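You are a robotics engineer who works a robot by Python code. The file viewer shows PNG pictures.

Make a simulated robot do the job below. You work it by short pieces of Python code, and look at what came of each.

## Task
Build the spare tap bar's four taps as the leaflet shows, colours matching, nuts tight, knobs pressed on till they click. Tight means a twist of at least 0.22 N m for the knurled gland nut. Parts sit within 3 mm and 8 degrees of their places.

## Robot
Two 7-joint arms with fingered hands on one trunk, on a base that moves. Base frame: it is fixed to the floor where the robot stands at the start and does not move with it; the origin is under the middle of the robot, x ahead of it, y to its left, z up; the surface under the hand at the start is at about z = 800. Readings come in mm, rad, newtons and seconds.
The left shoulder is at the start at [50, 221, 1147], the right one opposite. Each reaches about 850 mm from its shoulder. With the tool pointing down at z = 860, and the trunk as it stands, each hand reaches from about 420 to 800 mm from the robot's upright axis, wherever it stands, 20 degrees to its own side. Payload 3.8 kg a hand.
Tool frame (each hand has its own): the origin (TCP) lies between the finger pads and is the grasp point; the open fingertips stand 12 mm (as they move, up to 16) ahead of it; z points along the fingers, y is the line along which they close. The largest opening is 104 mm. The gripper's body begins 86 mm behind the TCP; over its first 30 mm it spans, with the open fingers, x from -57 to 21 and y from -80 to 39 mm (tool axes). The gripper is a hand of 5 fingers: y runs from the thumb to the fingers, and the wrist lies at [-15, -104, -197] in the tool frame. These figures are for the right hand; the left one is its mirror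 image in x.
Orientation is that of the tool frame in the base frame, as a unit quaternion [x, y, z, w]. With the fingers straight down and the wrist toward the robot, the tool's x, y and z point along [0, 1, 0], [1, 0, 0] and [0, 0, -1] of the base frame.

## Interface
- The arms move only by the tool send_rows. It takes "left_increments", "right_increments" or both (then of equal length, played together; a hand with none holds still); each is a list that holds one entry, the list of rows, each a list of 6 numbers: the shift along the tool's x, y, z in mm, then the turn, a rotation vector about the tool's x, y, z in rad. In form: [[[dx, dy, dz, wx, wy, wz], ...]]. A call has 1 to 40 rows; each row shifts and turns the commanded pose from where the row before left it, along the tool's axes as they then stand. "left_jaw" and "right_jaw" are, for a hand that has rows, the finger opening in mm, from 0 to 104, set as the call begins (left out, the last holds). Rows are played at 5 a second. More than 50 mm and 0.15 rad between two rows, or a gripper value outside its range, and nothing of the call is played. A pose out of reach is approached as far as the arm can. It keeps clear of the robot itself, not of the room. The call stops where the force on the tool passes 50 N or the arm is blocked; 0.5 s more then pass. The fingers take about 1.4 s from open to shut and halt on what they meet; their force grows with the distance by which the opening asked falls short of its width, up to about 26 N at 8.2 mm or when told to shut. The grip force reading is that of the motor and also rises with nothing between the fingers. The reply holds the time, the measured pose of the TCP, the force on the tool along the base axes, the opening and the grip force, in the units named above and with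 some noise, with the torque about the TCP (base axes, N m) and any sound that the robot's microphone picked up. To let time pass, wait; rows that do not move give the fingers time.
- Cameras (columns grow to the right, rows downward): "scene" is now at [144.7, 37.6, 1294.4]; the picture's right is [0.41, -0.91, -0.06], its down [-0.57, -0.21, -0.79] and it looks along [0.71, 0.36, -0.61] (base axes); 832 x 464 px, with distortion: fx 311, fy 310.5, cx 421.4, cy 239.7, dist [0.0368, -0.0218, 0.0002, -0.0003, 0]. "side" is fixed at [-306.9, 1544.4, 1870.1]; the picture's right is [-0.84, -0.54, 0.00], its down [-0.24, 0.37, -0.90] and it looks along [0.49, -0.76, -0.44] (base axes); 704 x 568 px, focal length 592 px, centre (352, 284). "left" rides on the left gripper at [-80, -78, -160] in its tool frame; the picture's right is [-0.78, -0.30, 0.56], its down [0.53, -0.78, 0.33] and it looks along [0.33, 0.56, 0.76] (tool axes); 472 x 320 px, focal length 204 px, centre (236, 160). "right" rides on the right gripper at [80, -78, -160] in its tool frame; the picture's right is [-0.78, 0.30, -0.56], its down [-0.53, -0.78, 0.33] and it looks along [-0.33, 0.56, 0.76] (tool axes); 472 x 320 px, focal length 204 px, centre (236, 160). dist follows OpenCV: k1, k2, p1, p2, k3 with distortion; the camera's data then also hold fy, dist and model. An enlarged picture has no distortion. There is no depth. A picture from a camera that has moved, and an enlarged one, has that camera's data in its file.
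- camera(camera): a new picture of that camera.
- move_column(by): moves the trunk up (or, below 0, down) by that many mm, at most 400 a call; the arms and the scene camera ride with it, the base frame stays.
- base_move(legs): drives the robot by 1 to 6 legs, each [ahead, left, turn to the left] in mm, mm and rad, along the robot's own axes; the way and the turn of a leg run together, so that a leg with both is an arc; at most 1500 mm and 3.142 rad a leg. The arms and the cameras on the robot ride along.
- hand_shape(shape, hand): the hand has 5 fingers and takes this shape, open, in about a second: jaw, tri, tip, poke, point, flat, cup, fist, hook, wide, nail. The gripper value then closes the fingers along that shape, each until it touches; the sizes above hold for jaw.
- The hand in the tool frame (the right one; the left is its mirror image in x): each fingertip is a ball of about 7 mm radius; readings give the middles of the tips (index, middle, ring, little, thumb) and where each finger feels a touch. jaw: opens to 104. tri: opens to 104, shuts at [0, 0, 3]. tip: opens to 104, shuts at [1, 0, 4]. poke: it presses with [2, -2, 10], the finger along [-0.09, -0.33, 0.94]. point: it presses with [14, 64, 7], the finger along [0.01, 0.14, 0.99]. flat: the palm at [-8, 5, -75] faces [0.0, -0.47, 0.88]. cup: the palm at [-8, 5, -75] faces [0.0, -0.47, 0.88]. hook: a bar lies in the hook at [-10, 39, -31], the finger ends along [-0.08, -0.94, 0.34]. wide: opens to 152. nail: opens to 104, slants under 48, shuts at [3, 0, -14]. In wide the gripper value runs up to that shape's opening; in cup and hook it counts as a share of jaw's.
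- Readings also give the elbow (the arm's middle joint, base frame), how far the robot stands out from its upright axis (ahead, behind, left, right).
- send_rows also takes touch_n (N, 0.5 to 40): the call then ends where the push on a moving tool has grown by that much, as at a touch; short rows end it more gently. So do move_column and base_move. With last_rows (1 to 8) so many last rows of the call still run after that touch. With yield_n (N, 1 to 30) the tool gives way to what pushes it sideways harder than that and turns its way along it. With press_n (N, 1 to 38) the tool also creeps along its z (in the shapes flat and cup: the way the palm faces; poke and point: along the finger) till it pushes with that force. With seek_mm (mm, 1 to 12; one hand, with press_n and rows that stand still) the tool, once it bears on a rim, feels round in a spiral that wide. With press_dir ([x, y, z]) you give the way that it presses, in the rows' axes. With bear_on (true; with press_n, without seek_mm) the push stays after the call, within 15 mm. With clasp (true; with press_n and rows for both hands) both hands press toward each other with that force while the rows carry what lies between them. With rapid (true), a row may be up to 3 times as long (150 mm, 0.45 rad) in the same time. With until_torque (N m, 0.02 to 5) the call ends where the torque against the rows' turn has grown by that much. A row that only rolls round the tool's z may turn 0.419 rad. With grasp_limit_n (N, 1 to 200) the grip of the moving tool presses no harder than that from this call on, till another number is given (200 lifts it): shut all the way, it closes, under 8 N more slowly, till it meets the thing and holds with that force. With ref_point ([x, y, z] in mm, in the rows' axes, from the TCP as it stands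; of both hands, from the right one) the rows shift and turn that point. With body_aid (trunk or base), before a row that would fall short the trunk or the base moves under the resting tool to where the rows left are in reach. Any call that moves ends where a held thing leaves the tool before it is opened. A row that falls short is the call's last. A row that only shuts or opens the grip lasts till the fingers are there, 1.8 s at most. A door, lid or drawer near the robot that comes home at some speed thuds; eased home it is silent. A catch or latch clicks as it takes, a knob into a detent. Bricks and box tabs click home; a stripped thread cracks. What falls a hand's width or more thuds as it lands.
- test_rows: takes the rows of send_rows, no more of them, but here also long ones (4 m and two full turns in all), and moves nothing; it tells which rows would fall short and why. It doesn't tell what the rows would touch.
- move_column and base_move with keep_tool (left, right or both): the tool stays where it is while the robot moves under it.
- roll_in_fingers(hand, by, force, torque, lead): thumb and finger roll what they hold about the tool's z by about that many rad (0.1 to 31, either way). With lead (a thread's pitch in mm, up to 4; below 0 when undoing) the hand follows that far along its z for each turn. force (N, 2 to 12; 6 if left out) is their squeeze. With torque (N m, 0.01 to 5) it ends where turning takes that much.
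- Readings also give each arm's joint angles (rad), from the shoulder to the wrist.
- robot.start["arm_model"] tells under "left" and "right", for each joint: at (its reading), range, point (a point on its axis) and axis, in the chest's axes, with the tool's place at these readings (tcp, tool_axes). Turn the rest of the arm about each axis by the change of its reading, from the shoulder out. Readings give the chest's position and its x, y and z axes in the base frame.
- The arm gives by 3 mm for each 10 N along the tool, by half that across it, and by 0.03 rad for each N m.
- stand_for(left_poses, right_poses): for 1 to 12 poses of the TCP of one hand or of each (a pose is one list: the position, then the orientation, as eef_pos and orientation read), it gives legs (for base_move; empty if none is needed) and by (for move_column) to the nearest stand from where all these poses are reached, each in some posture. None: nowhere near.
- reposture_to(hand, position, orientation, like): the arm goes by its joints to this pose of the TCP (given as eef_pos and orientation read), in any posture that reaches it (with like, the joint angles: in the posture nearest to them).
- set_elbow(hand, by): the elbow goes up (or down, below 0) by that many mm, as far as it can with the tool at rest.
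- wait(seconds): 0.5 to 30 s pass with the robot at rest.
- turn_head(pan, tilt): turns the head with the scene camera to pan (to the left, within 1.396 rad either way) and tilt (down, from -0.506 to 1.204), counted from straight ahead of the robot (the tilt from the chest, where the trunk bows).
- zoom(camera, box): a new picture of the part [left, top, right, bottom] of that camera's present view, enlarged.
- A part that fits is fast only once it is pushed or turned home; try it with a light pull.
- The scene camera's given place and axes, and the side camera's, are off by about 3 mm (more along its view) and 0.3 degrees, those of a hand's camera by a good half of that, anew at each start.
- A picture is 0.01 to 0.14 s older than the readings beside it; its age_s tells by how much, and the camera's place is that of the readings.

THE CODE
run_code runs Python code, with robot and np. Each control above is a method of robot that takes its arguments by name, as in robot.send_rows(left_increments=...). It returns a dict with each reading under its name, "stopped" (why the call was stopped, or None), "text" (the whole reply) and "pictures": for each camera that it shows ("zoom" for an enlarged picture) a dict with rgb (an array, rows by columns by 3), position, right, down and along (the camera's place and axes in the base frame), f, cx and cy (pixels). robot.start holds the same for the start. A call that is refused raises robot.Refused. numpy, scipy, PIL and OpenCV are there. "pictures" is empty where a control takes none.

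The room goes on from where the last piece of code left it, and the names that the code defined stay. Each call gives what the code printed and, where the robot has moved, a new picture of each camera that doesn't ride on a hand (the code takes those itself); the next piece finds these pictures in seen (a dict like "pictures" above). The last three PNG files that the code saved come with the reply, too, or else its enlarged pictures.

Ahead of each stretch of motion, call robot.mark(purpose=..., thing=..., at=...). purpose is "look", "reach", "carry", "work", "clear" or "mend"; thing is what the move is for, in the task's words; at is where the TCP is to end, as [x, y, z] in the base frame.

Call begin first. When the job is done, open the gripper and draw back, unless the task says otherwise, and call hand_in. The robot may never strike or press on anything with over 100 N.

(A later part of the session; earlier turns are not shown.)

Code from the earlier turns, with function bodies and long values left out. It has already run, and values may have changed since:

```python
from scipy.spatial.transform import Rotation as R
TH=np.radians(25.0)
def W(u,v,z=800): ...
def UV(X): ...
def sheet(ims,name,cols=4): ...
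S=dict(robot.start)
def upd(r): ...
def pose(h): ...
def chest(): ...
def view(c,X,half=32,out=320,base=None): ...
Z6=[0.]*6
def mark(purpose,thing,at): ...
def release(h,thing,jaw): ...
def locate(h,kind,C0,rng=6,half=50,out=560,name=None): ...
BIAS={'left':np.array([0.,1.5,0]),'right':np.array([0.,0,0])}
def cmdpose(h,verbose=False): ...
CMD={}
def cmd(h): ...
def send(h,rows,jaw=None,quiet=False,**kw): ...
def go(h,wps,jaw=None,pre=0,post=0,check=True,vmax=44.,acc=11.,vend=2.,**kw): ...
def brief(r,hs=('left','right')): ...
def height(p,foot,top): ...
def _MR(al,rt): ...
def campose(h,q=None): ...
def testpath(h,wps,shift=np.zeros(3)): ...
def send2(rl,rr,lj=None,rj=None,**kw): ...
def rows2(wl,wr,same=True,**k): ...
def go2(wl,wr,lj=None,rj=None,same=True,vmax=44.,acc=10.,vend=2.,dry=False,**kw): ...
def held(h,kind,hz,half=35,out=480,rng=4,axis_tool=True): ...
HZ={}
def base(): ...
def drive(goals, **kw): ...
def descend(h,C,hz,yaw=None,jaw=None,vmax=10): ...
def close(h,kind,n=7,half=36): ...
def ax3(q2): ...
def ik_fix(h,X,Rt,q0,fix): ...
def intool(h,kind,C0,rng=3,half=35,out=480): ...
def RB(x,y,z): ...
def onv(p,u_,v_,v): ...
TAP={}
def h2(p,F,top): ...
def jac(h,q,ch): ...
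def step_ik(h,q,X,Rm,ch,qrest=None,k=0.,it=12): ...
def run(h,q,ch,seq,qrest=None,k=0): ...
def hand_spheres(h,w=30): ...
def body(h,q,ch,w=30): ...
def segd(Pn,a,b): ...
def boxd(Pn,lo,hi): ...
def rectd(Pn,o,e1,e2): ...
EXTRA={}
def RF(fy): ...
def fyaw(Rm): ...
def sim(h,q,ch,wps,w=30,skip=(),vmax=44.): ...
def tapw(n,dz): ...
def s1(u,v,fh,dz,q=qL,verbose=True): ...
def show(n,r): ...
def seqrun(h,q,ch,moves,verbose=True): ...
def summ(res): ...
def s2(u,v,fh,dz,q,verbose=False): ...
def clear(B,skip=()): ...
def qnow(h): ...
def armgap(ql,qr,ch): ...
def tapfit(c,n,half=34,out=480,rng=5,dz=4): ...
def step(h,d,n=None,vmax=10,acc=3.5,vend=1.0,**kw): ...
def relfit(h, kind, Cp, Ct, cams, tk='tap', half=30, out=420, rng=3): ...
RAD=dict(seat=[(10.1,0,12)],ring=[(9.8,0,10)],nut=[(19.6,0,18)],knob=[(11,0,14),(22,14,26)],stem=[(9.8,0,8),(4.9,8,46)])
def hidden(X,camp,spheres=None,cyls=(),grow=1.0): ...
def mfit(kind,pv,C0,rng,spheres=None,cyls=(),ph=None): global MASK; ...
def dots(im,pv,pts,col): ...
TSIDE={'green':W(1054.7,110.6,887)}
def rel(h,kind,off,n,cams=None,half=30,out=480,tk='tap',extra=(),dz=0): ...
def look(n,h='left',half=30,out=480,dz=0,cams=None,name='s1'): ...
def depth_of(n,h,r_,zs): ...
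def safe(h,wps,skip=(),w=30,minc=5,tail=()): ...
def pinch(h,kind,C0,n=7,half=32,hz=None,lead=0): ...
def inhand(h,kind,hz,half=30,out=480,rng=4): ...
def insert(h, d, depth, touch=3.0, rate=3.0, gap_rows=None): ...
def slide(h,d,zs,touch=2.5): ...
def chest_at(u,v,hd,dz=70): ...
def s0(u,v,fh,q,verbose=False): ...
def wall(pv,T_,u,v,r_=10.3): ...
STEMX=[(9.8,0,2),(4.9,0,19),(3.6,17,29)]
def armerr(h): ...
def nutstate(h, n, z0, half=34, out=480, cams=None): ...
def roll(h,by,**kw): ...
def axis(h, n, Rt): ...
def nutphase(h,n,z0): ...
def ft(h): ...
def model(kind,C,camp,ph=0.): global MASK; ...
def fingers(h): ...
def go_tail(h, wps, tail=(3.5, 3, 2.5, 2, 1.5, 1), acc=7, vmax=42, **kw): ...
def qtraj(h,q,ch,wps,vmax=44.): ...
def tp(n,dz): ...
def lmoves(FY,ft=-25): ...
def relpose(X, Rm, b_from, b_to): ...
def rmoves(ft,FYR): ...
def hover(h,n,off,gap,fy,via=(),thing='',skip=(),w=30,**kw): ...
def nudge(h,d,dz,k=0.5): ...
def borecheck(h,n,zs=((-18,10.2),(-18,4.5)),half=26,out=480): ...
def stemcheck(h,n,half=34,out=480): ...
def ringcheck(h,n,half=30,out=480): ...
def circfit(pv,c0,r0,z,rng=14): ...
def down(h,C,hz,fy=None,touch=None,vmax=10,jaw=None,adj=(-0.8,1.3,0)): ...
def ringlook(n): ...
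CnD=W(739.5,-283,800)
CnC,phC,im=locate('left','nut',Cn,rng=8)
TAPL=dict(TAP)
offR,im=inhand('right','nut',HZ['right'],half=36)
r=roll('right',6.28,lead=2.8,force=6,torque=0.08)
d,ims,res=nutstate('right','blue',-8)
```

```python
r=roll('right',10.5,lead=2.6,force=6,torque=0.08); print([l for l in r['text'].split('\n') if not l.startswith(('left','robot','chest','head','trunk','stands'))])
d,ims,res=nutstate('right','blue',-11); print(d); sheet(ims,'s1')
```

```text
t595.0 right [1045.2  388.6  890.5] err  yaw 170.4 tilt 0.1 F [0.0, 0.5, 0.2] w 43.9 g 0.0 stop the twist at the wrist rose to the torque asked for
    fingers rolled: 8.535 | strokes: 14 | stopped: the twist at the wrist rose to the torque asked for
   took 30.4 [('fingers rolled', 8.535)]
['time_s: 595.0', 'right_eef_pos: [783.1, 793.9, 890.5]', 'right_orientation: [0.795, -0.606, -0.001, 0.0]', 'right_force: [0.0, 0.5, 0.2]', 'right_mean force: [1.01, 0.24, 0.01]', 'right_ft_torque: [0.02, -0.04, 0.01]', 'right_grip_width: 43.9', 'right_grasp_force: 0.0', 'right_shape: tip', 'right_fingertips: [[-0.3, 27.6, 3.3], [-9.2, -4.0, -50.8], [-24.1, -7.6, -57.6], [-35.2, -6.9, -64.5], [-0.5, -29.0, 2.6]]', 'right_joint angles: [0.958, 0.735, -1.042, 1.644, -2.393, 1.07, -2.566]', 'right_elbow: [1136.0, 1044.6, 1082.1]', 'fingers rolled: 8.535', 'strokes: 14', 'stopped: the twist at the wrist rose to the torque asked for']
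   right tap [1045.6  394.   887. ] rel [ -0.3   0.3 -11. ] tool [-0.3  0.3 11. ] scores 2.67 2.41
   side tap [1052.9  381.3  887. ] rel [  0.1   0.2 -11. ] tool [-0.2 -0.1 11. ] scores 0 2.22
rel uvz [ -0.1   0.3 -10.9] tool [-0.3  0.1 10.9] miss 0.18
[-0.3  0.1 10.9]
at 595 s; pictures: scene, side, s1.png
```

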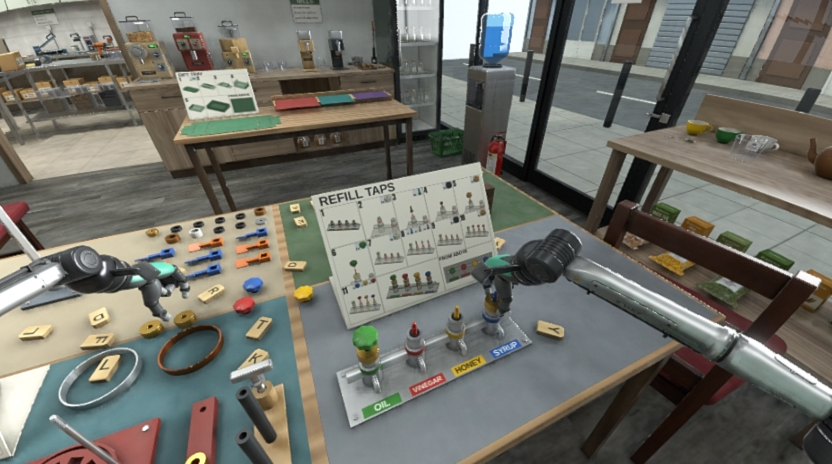

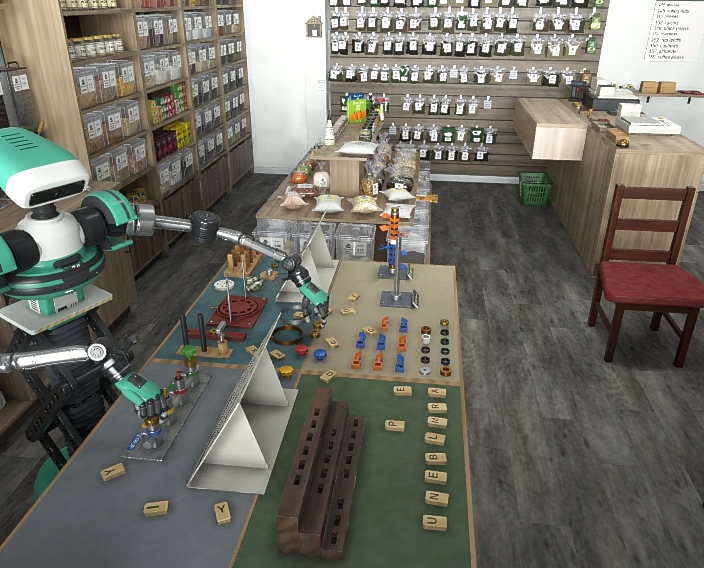

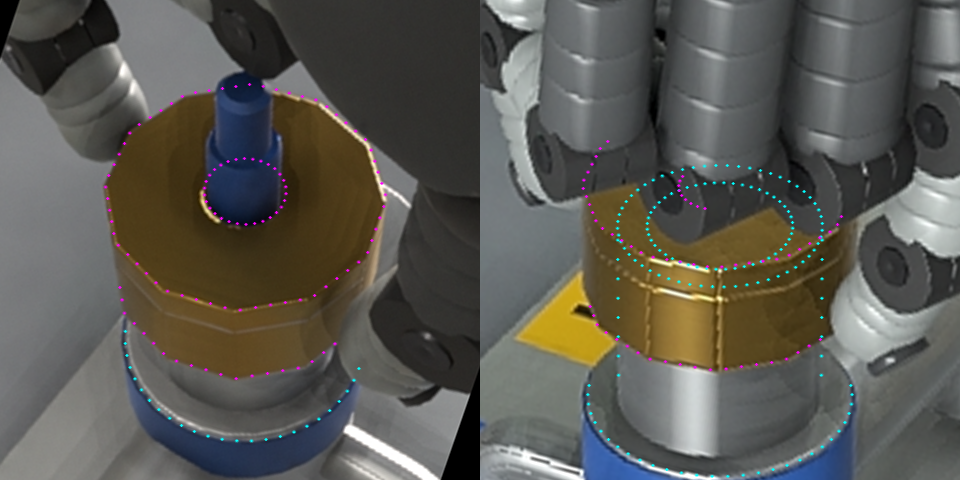

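```python
pc,Rc=campose('right'); Tax=res['right'][1]-Rc.apply(BIAS['right']); p,Rm=cmd('right'); print('axis',UV(Tax),'cmd',UV(p),'tcp',UV(pc))
AX={'blue':np.r_[(Tax[:2]+p[:2])/2,887]}
f=0
q=safe('right',[(AX['blue']+[0,0,58],RF(f)),(AX['blue']+[0,0,3],RF(f))],skip=('blue',),w=60)
q3,r=sim('right',q,chest(),[(AX['blue']+[0,0,3],RF(-48))],w=49,skip=('blue',)); show('turn',r)
mark('reach','gland nut',AX['blue']+[0,0,3])
go('right',[(p+[0,0,25],Rm,10),(AX['blue']+[0,0,58],RF(f))],vmax=25,acc=7)
upd(robot.hand_shape(shape='tri',hand='right'))
go('right',[(AX['blue']+[0,0,3.3],RF(f))],vmax=12,acc=3.5,vend=1.5,jaw=52)
d,ims,res=nutstate('right','blue',-11); pc,Rc=campose('right'); print('nut in tool',Rc.inv().apply(res['right'][2]-pc)-BIAS['right'],S['right_fingertips']); sheet(ims,'s1')
```

```text
axis [1048.1  392.3  887. ] cmd [1047.6  389.7  890. ] tcp [1046.7  391.2  888.9]
   sim err 0.0 mg 0.2 j 7 q2 0.78 (33, 'pipe', 5) [1475.0, 472.0, 1087.0]
   turn err 0.0 mg 0.11 j 5 q2 0.75 (25, 'pipe', 5) [1437.0, 438.0, 1063.0]
t596.8 right [1047.1  393.1  945.3] err [-0.7  2.   0.3] yaw -180.0 tilt 0.2 F [0.1, 0.8, -0.1] w 41.8 g 0.1 stop None
t599.5 right [1046.3  390.6  891.6] err [-1.5 -0.4  1.3] yaw -180.0 tilt 0.2 F [-0.6, 0.2, -0.3] w 52.5 g 0.1 stop None
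   right tap [1045.8  393.3  887. ] rel [ -0.2   0.3 -11. ] tool [-0.3  0.2 11. ] scores 2.68 2.33
   side tap [1052.9  381.3  887. ] rel [ -0.4   0.3 -11. ] tool [-0.3  0.4 11. ] scores 0 1.9
rel uvz [ -0.3   0.3 -11.1] tool [-0.3  0.3 11.1] miss 0.07
nut in tool [-0.4 -0.1 14.8] [[9.5, 33.2, 4.1], [-9.3, 32.5, 3.6], [-25.2, -6.6, -55.4], [-35.9, -8.0, -62.0], [-0.6, -33.9, 2.5]]
at 600 s; pictures: scene, side, s1.png
```

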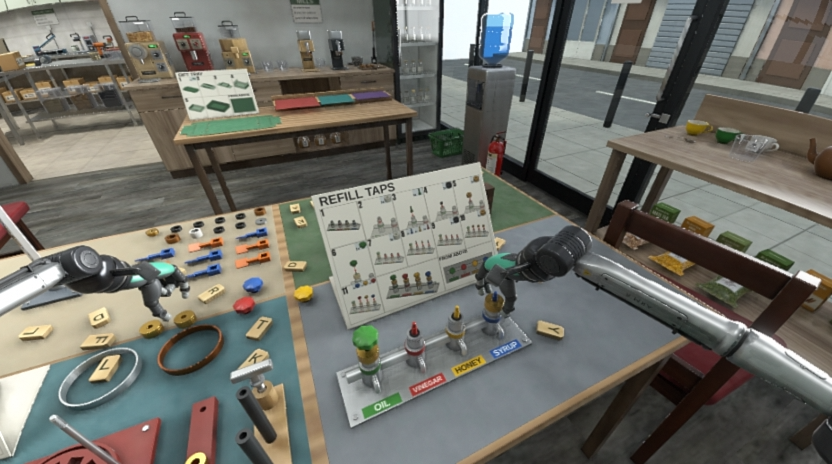

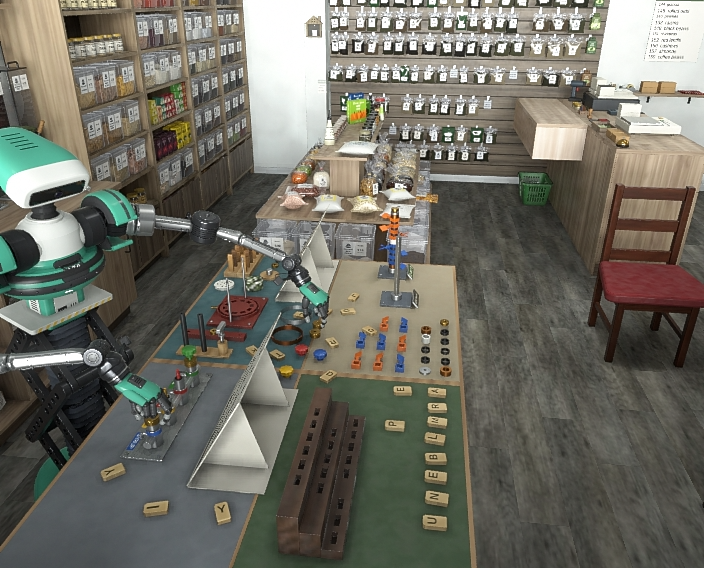

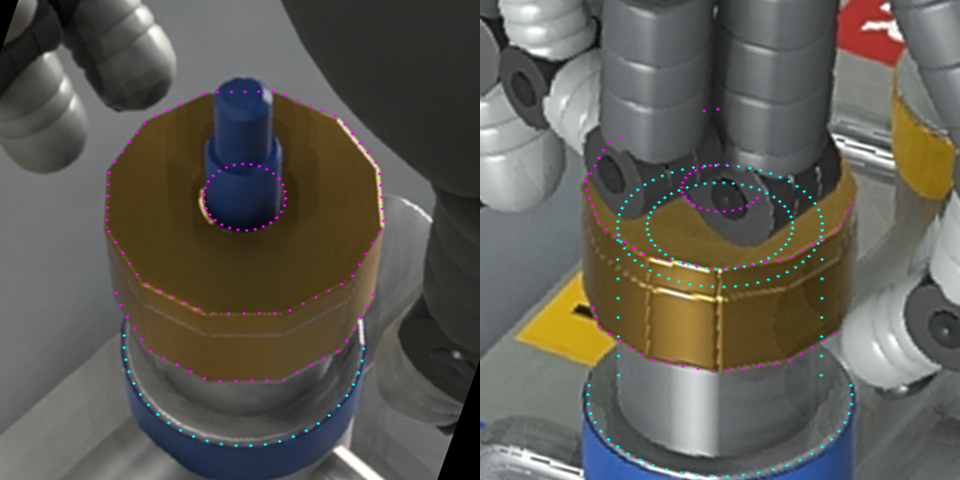

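```python
ims0=nutphase('right','blue',-11)
mark('work','gland nut',pose('right')[0])
send('right',[Z6],jaw=0,grasp_limit_n=18); ft('right')
r=send('right',[[0,0,0.012,0,0,0.03]]*27,until_torque=0.30); ft('right'); print(r['stopped'])
ims1=nutphase('right','blue',-11.3); sheet(ims0+ims1,'s1')
```

```text
nut phase 14.9 13.5 hand yaw 0.0
t600.9 right [1047.   390.8  891.2] err [-0.9 -0.2  0.9] yaw -180.0 tilt 0.2 F [1.9, 1.0, 0.0] w 32.3 g 17.8 stop None
   F [1.9, 1.0, 0.0] T [-0.04, 0.02, 0.01] grip 17.8 touch [[8.0, 18.3, 3.8], [-7.6, 17.2, 3.8], [1.2, -19.0, 2.9]] ['left_mean force: [0.0, 0.21, 0.05]', 'right_mean force: [-0.29, -0.17, 0.16]']
t605.2 right [1048.1  390.1  890.8] err  yaw 163.0 tilt 0.1 F [-0.3, -2.7, 0.7] w 29.5 g 17.5 stop stopped in row 12 (right hand): the torque grew by the amount asked; the commanded pose is now the measured one
    stopped in row 12 (right hand): the torque grew by the amount asked; the commanded pose is now the measured one
   F [-0.3, -2.7, 0.7] T [0.0, 0.0, 0.3] grip 17.5 touch [[7.9, 17.3, 4.1], [-6.1, 17.7, 4.0], [1.2, -18.8, 3.1]] []
stopped in row 12 (right hand): the torque grew by the amount asked; the commanded pose is now the measured one
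   nut phase 9.8 5.3 hand yaw -17.0
at 605 s; pictures: scene, side, s1.png
```

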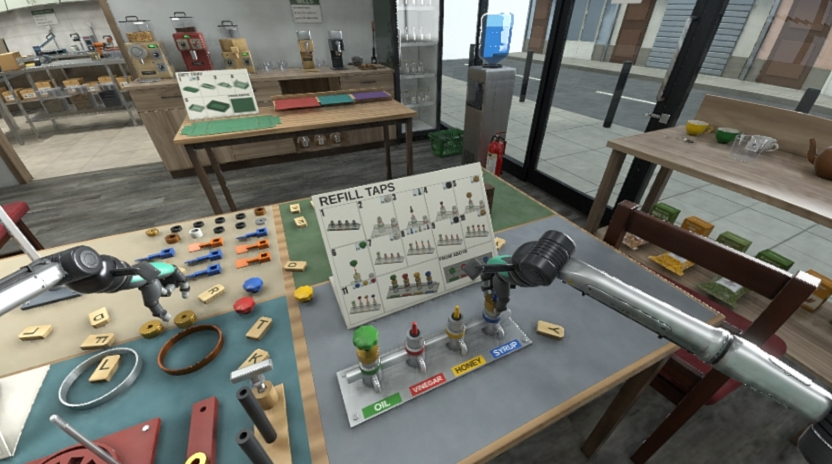

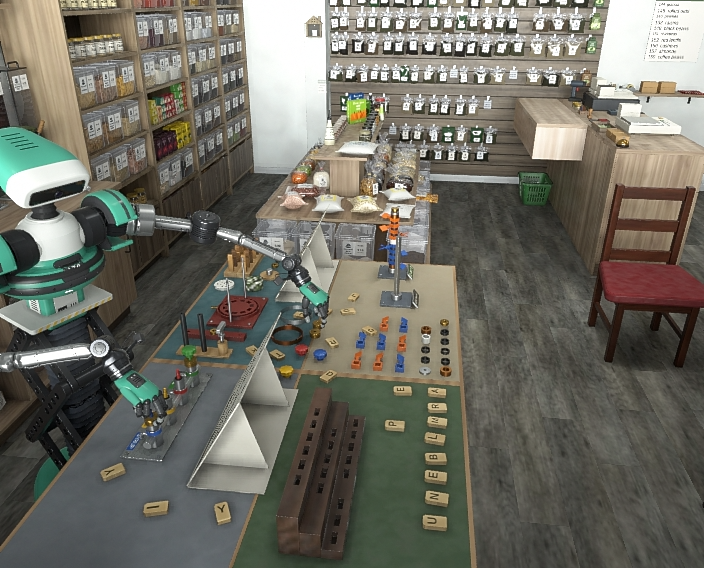

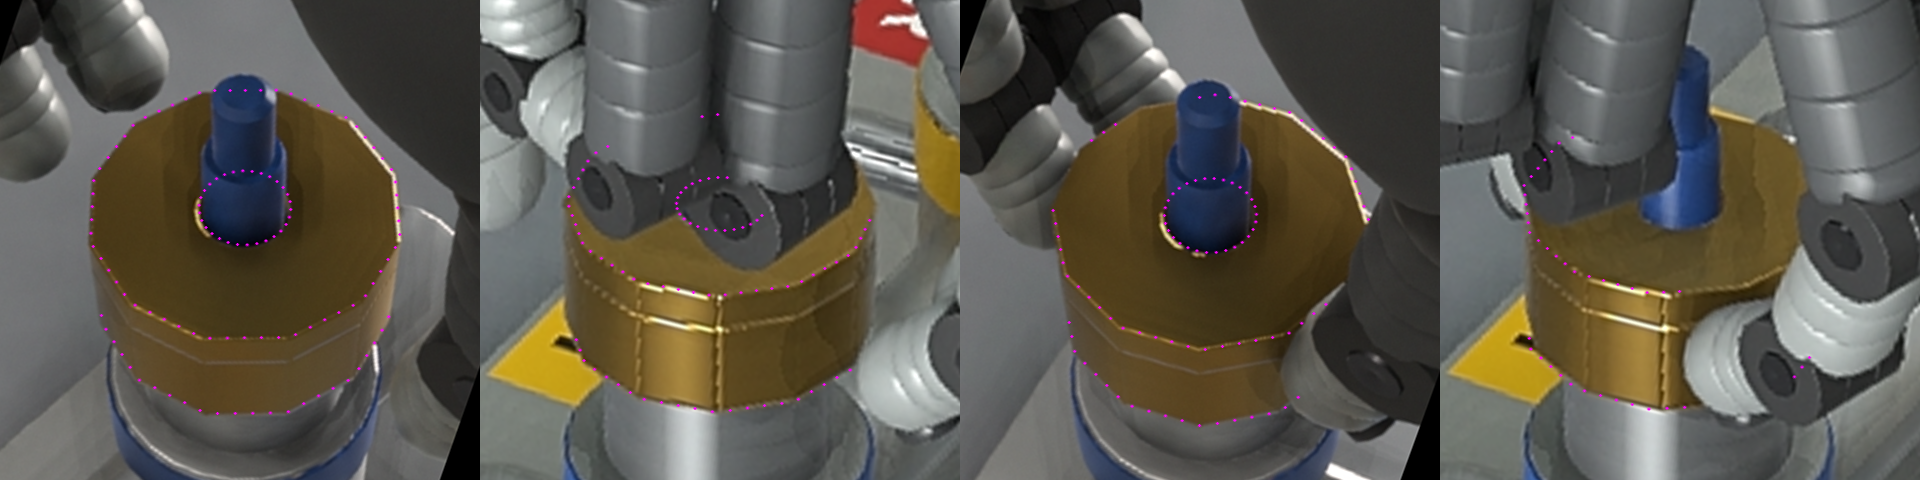

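```python
release('right','gland nut',54)
p,Rm=cmd('right'); X=W(1110,660,960); wps=[(p+[0,0,72],Rm,30),(X,RF(-32))]
safe('right',wps,skip=('blue',),w=54); mark('clear','gland nut',X); go('right',wps,acc=9)
TAP.update(TAPL)
ims=[]
for n in('green','blue'):
    pv=view('side',TSIDE[n]+[0,0,0],34,560); C_,ph_,s_,pts=mfit('nut',pv,TSIDE[n]+[0,0,-11.3],2.5,None,[(TSIDE[n]+[0,0,19],)+x for x in RAD['knob']] if n=='green' else ())
    print(n,'nut vs tap',UV(C_-TSIDE[n]),round(s_,2)); ims.append(dots(pv['rgb'].copy(),pv,pts,(255,0,255)))
sheet(ims,'s1')
```

```text
sim err 0.0 mg 0.19 j 7 q2 0.97 (46, 'pipe', 5) [1514.0, 503.0, 1134.0]
t609.9 right [1112.   660.7  959.6] err [ 2.   0.7 -0.4] yaw 148.2 tilt 0.2 F [0.3, -1.5, 0.2] w 53.5 g 0.0 stop None
green nut vs tap [ -0.1   0.1 -11.3] 2.08
blue nut vs tap [ -0.2   0.1 -11.3] 2.2
at 610 s; pictures: scene, side, s1.png
```

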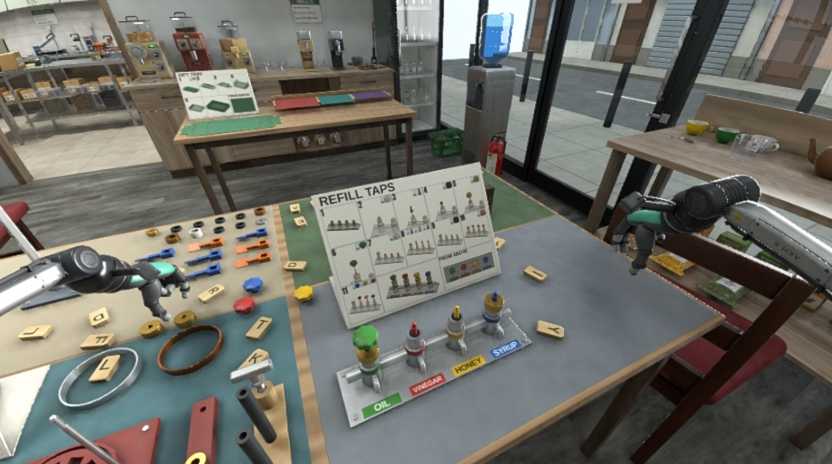

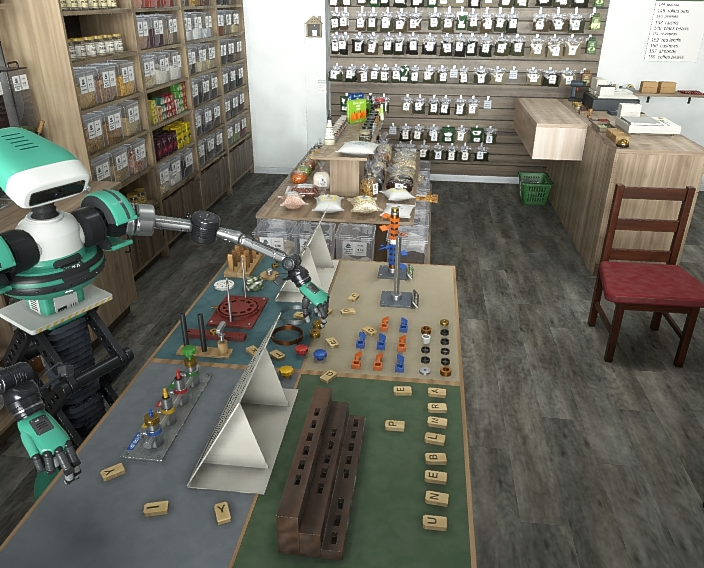

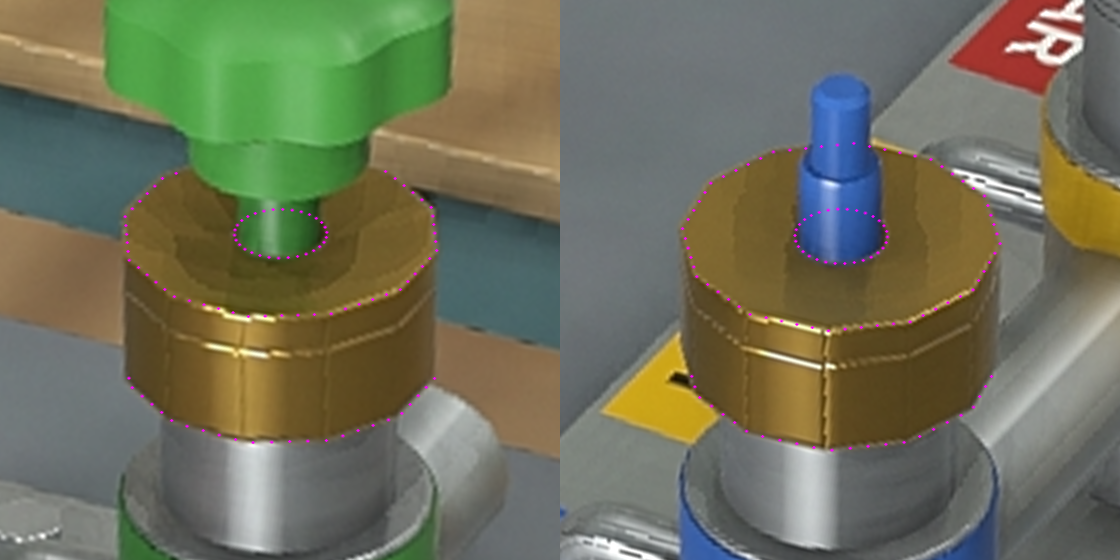

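```python
mark('reach','gland nut',CnC+[0,0,15])
C,ph,im=locate('left','nut',CnC,rng=4)
down('left',C,15,adj=(-0.3,0.8,0))
offL,im0,im1=pinch('left','nut',C,n=10,hz=14.5,half=40)
sheet([im0,im1],'s1'); print(HZ)
```

```text
seen nut [ 738.2 -220.6  800. ] phase -23.8 score 2.4 vs guess [ 0.1 -0.3]
t611.5 left [ 735.5 -220.1  815. ] err [-4.   0.6  0. ] yaw 155.6 tilt 0.3 F [-0.7, -0.9, 0.2] w 48.1 g 0.0 stop None
before [-2.2 -1.2 14.5] score 2.53 corr [-2.1 -2.9] 0.2
t613.6 left [ 739.4 -218.9  814.9] err [-3.6  1.2  0.1] yaw 155.6 tilt 0.2 F [0.4, 0.5, 0.2] w 33.5 g 9.8 stop None
held nut uvz [ 740.1 -220.4  799.3] tool [-0.4  1.2 14.2] score 2.55 touch [[-0.9, 19.2, 4.3], [0.1, -19.3, 3.5]]
tips [-1.3, 22.8, 4.5] [-0.1, -23.4, 2.5]
{'left': np.float64(14.179202956273457), 'right': np.float64(14.549821951832428)}
at 614 s; pictures: scene, side, s1.png
```

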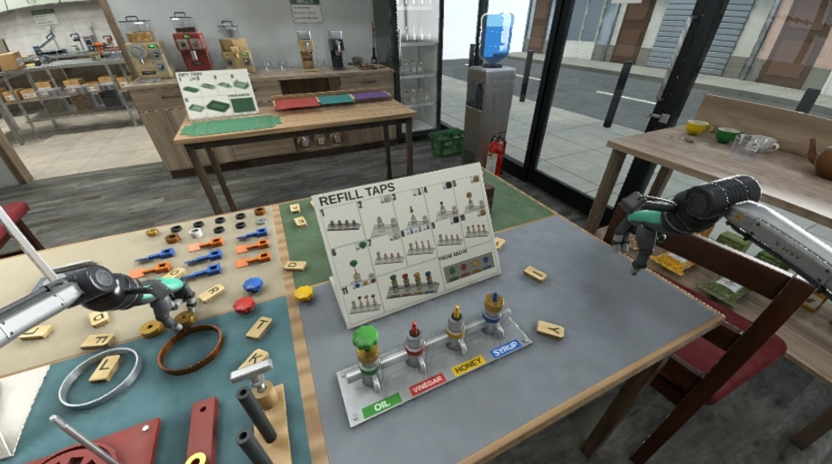

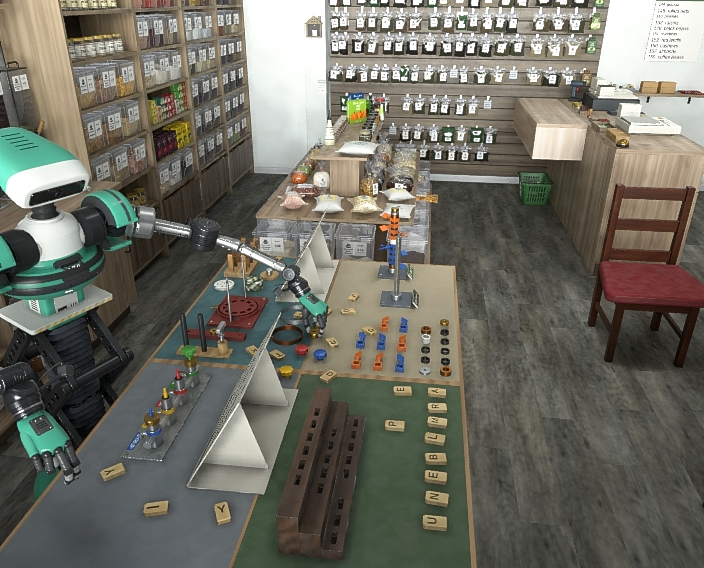

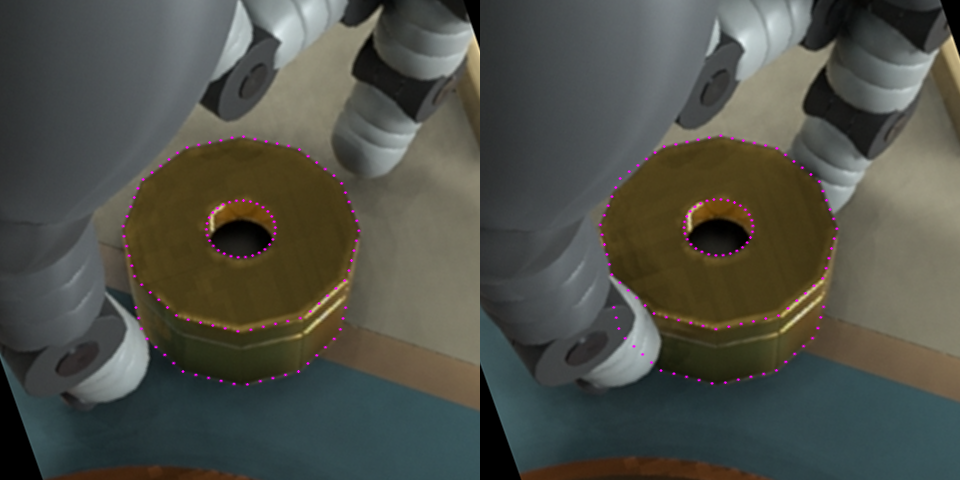

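```python
def recmd(h,n=3):
    cs=[cmdpose(h) for i in range(n)]; old=CMD.get(h)
    CMD[h]=(np.mean([c[0] for c in cs],0),R.concatenate([c[1] for c in cs]).mean())
    if old is not None: print('cmd change',UV(CMD[h][0]-old[0]),'mrad',1000*(CMD[h][1]*old[1].inv()).as_rotvec(),'spread',np.std([c[0] for c in cs],0))
recmd('left')
EXTRA.pop('nC'); p,Rm=cmd('left')
hover('left','red',offL,20.5,-25,via=[(p+W(5,5,165),Rm,80),(W(965,30,1010),RF(-25),130),(tp('red',112),RF(-25),45)],thing='gland nut',w=40)
offL,im=inhand('left','nut',HZ['left'],half=36)
d,ims,res=rel('left','nut',offL,'red',half=44,extra=STEMX,dz=5); print(d,armerr('left')); sheet(ims,'s1')
```

```text
cmd change [-2.  -0.7 -0.7] mrad [-1.8 -2.4  0.9] spread [0. 0. 0.]
   sim err 0.0 mg 0.44 j 4 q2 1.31 (38, 'nD', 5) [1100.0, -174.0, 1153.0]
t619.9 left [1047.8  210.2  922.5] err [-1.4  1.2  0.8] yaw 155.2 tilt 0.2 F [-0.5, -0.3, -0.6] w 33.5 g 9.6 stop None
in hand nut [-1.3  1.  14.2] 2.6
   left tap [1046.4  208.8  887. ] rel [ 1.4  1.7 22.5] tool [ -2.1  -0.5 -22.5] scores 2.68 2.6
   side tap [1054.2  200.9  887. ] rel [-2.2  4.2 22.5] tool [ -2.8   3.8 -22.5] scores 0 3.01
rel uvz [-0.3  1.  19.9] tool [ -0.7   0.7 -19.9] miss 0.35
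[ -0.7   0.7 -19.9] [-0.1  1.3 -1.4]
at 620 s; pictures: scene, side, s1.png
```

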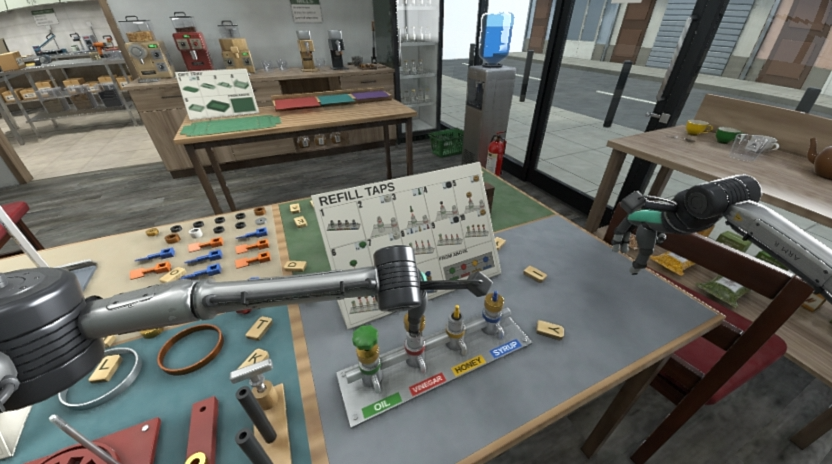

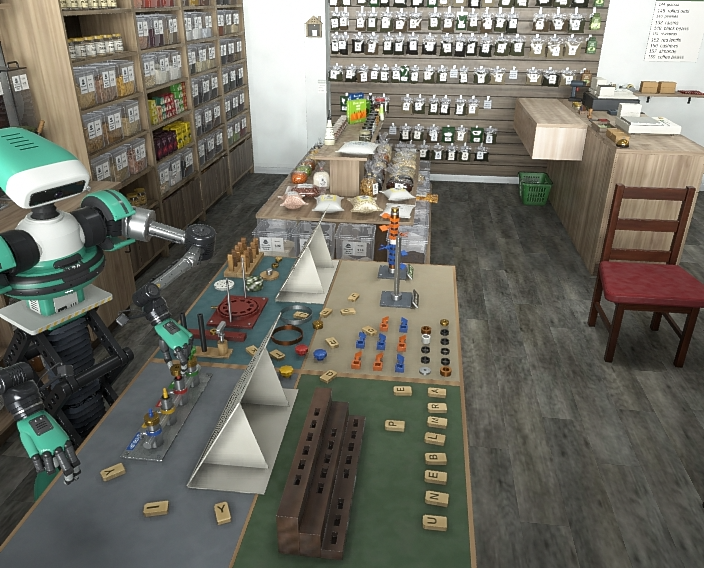

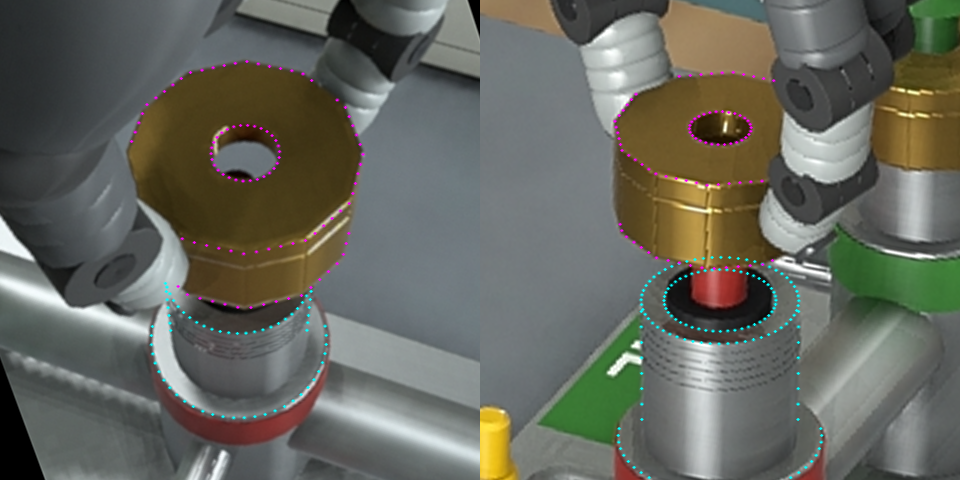

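```python
r=slide('left',np.array([-0.7,0.35,-19.9]),[1,1.5,2.2,2.5,2.5,2,1.3],touch=2.5)
d,ims,res=rel('left','nut',offL,'red',half=32,extra=STEMX,dz=10,out=560); print(d,armerr('left')); sheet(ims,'s1')
```

```text
t621.6 [1048.6  209.   910.2] F [-0.8, -0.1, -2.2] went down 12.3 of 13.0 gap was 19.9 |  []
   left tap [1049.5  209.5  887. ] rel [0.8 0.3 8.3] tool [-0.5 -0.6 -8.3] scores 3.17 2.31
   side tap [1054.2  200.9  887. ] rel [-0.4  0.9  8.3] tool [-0.7  0.7 -8.3] scores 0 2.43
rel uvz [0.2 0.  7.5] tool [-0.1 -0.2 -7.5] miss 0.14
[-0.1 -0.2 -7.5] [-0.7 -0.2 -0.8]
at 622 s; pictures: scene, side, s1.png
```

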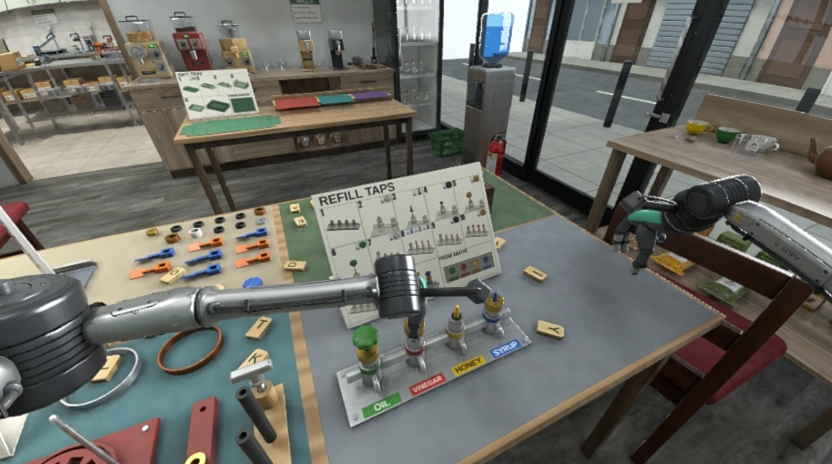

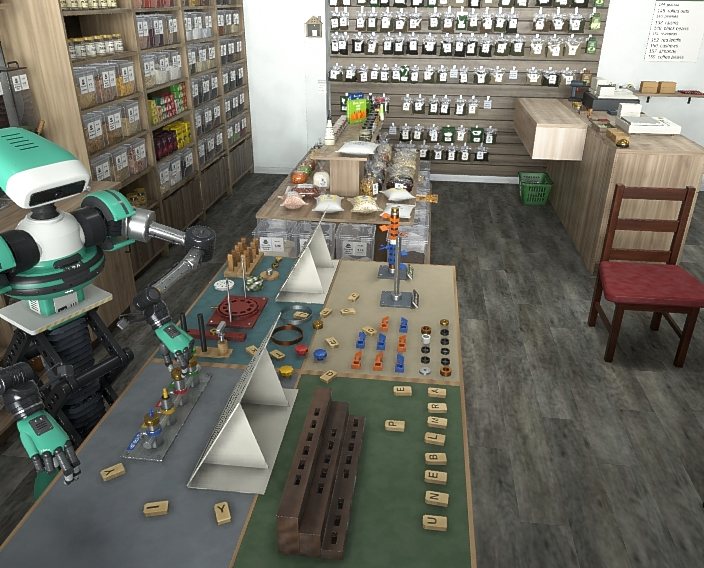

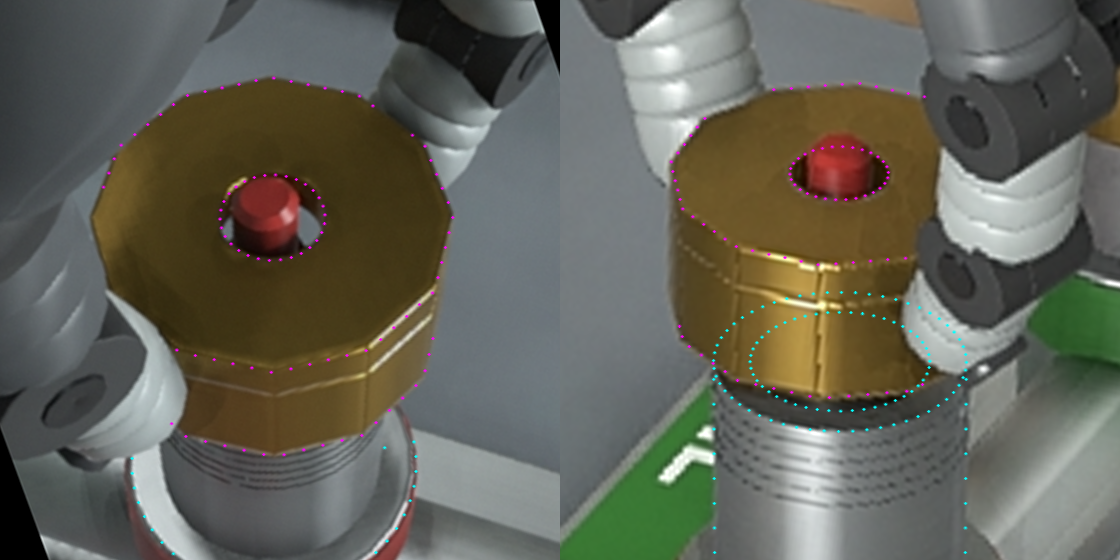

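```python
r=slide('left',np.array([-0.2,0.15,-7.5]),[0.8,1,1,1,1.2,1.2,1.2,1.2,1.3,1.3,1.3,1.2],touch=2.5)
d,ims,res=rel('left','nut',offL,'red',half=32,extra=STEMX,dz=10,out=560); print(d,armerr('left'),S['left_force']); sheet(ims,'s1')
```

```text
t624.5 [1047.7  208.6  897.8] F [-0.5, 0.6, -1.7] went down 12.4 of 13.7 gap was 7.5 | stopped in row 12 (lef []
   left tap [1048.3  209.1  887. ] rel [ 1.  -0.3 -3.5] tool [-0.2 -1.   3.5] scores 3.35 2.28
   side tap [1054.2  200.9  887. ] rel [-1.2  2.2 -3.5] tool [-1.5  2.   3.5] scores 0 2.28
rel uvz [-0.  -0.6 -5.3] tool [ 0.5 -0.2  5.3] miss 0.26
[ 0.5 -0.2  5.3] [0.5 0.4 0.3] [-0.5, 0.6, -1.7]
at 624 s; pictures: scene, side, s1.png
```

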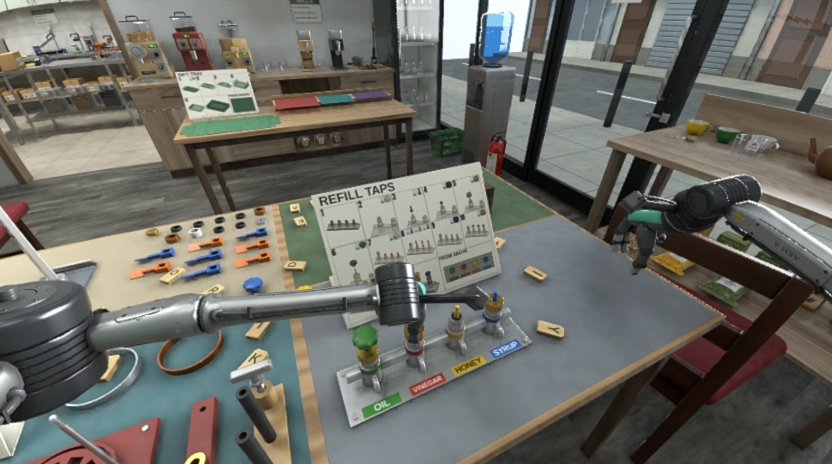

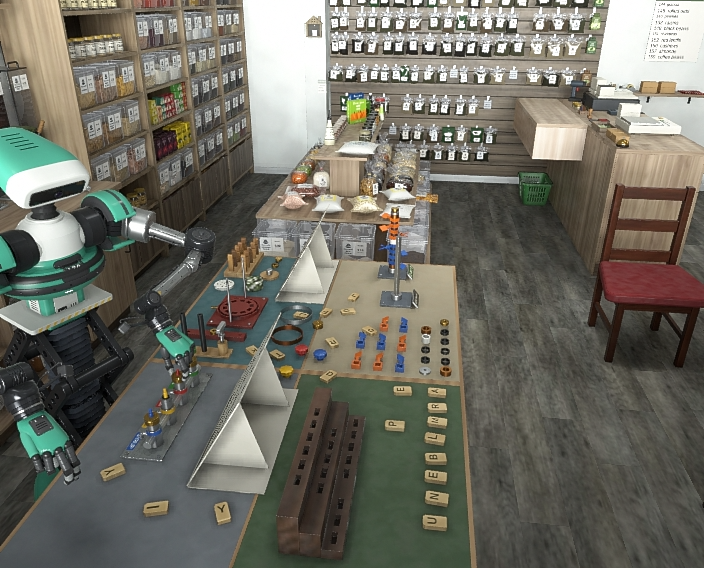

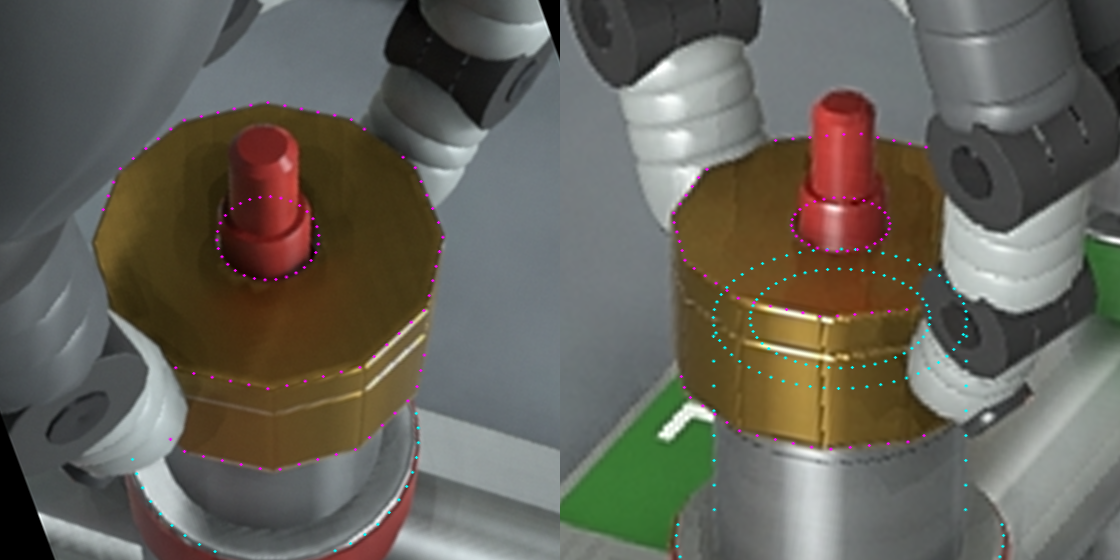

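```python
mark('work','gland nut',pose('left')[0]-[0,0,6.2])
r=roll('left',16.5,lead=2.7,force=6,torque=0.08); print(S['left_fingertips'])
d,ims,res=nutstate('left','red',-11); print(d); sheet(ims,'s1')
pc,Rc=campose('left'); AX['red']=np.r_[(res['left'][1]-Rc.apply(BIAS['left']))[:2],887]; print(UV(AX['red']),UV(cmd('left')[0]))
```

```text
t668.3 left [1049.   208.5  892. ] err  yaw 155.2 tilt 0.2 F [0.4, 1.1, -0.7] w 36.0 g 0.1 stop the twist at the wrist rose to the torque asked for
    fingers rolled: 14.155 | strokes: 22 | stopped: the twist at the wrist rose to the torque asked for
   took 43.8 [('fingers rolled', 14.155)]
[[-8.0, 26.2, 4.3], [7.5, -3.0, -50.9], [25.9, -6.3, -59.3], [37.3, -6.2, -66.0], [7.1, -27.8, 4.2]]
   left tap [1047.3  209.5  887. ] rel [  0.3  -0.6 -11. ] tool [ 0.4 -0.5 11. ] scores 2.94 2.3
   side tap [1054.2  200.9  887. ] rel [ -0.1   0.3 -11. ] tool [-0.2  0.2 11. ] scores 0 2.26
rel uvz [  0.1  -0.6 -11.4] tool [ 0.5 -0.4 11.4] miss 0.23
[ 0.5 -0.4 11.4]
[1049.1  208.7  887. ] [1049.2  208.1  892. ]
at 668 s; pictures: scene, side, s1.png
```

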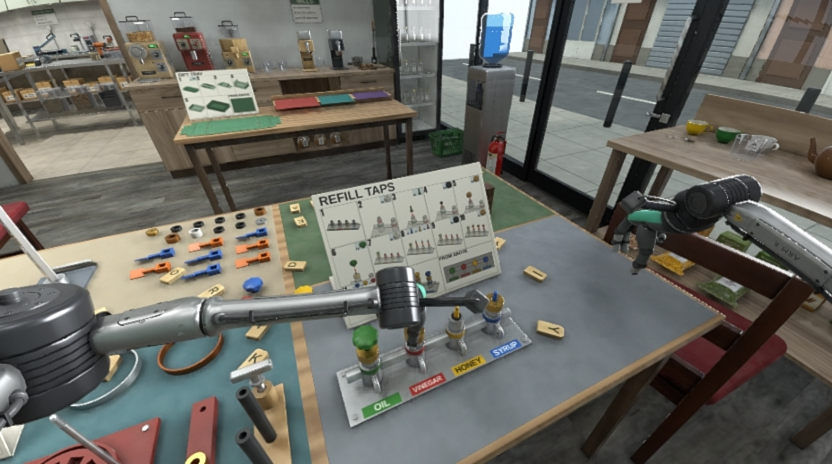

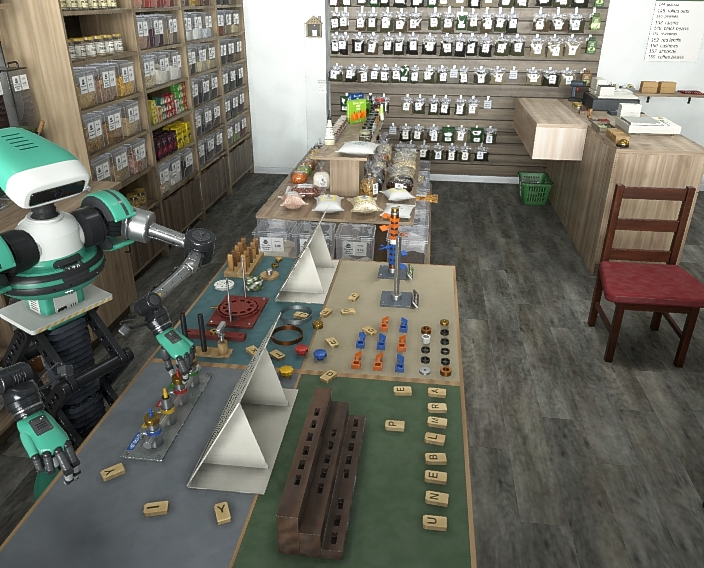

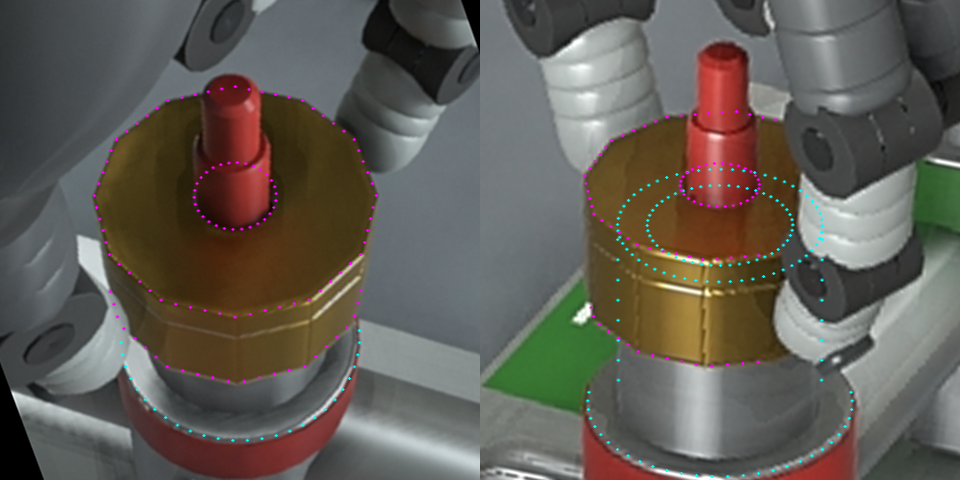

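```python
release('left','gland nut',49); print(S['left_fingertips'])
p,Rm=cmd('left'); f=4.5; Cn=CnD
wps=[(p+[0,0,100],Rm,55),(W(960,10,1000),RF(-12),130),(Cn+W(10,10,160),RF(f),70),(Cn+[0,0,55],RF(f))]
safe('left',wps,w=49,skip=('red','nD')); mark('reach','gland nut',Cn+[0,0,15]); go('left',wps)
C,ph,im=locate('left','nut',Cn,rng=8); sheet([im],'s1'); print(np.degrees(ph-TH)%30)
```

```text
[[0.1, 30.3, 3.5], [8.1, -3.0, -46.9], [24.9, -7.3, -56.2], [36.3, -8.6, -62.6], [0.0, -32.3, 3.1]]
   sim err 0.0 mg 0.42 j 4 q2 1.36 (37, 'green', 15) [1152.0, -341.0, 1159.0]
t673.7 left [ 738.  -282.6  855.6] err [-1.5  0.4  0.6] yaw -175.5 tilt 0.3 F [-0.1, 0.8, 0.1] w 47.9 g 0.0 stop None
seen nut [ 740.3 -282.8  800. ] phase -29.6 score 2.44 vs guess [0.8 0.2]
0.37346696626203624
at 674 s; pictures: scene, side, s1.png
```

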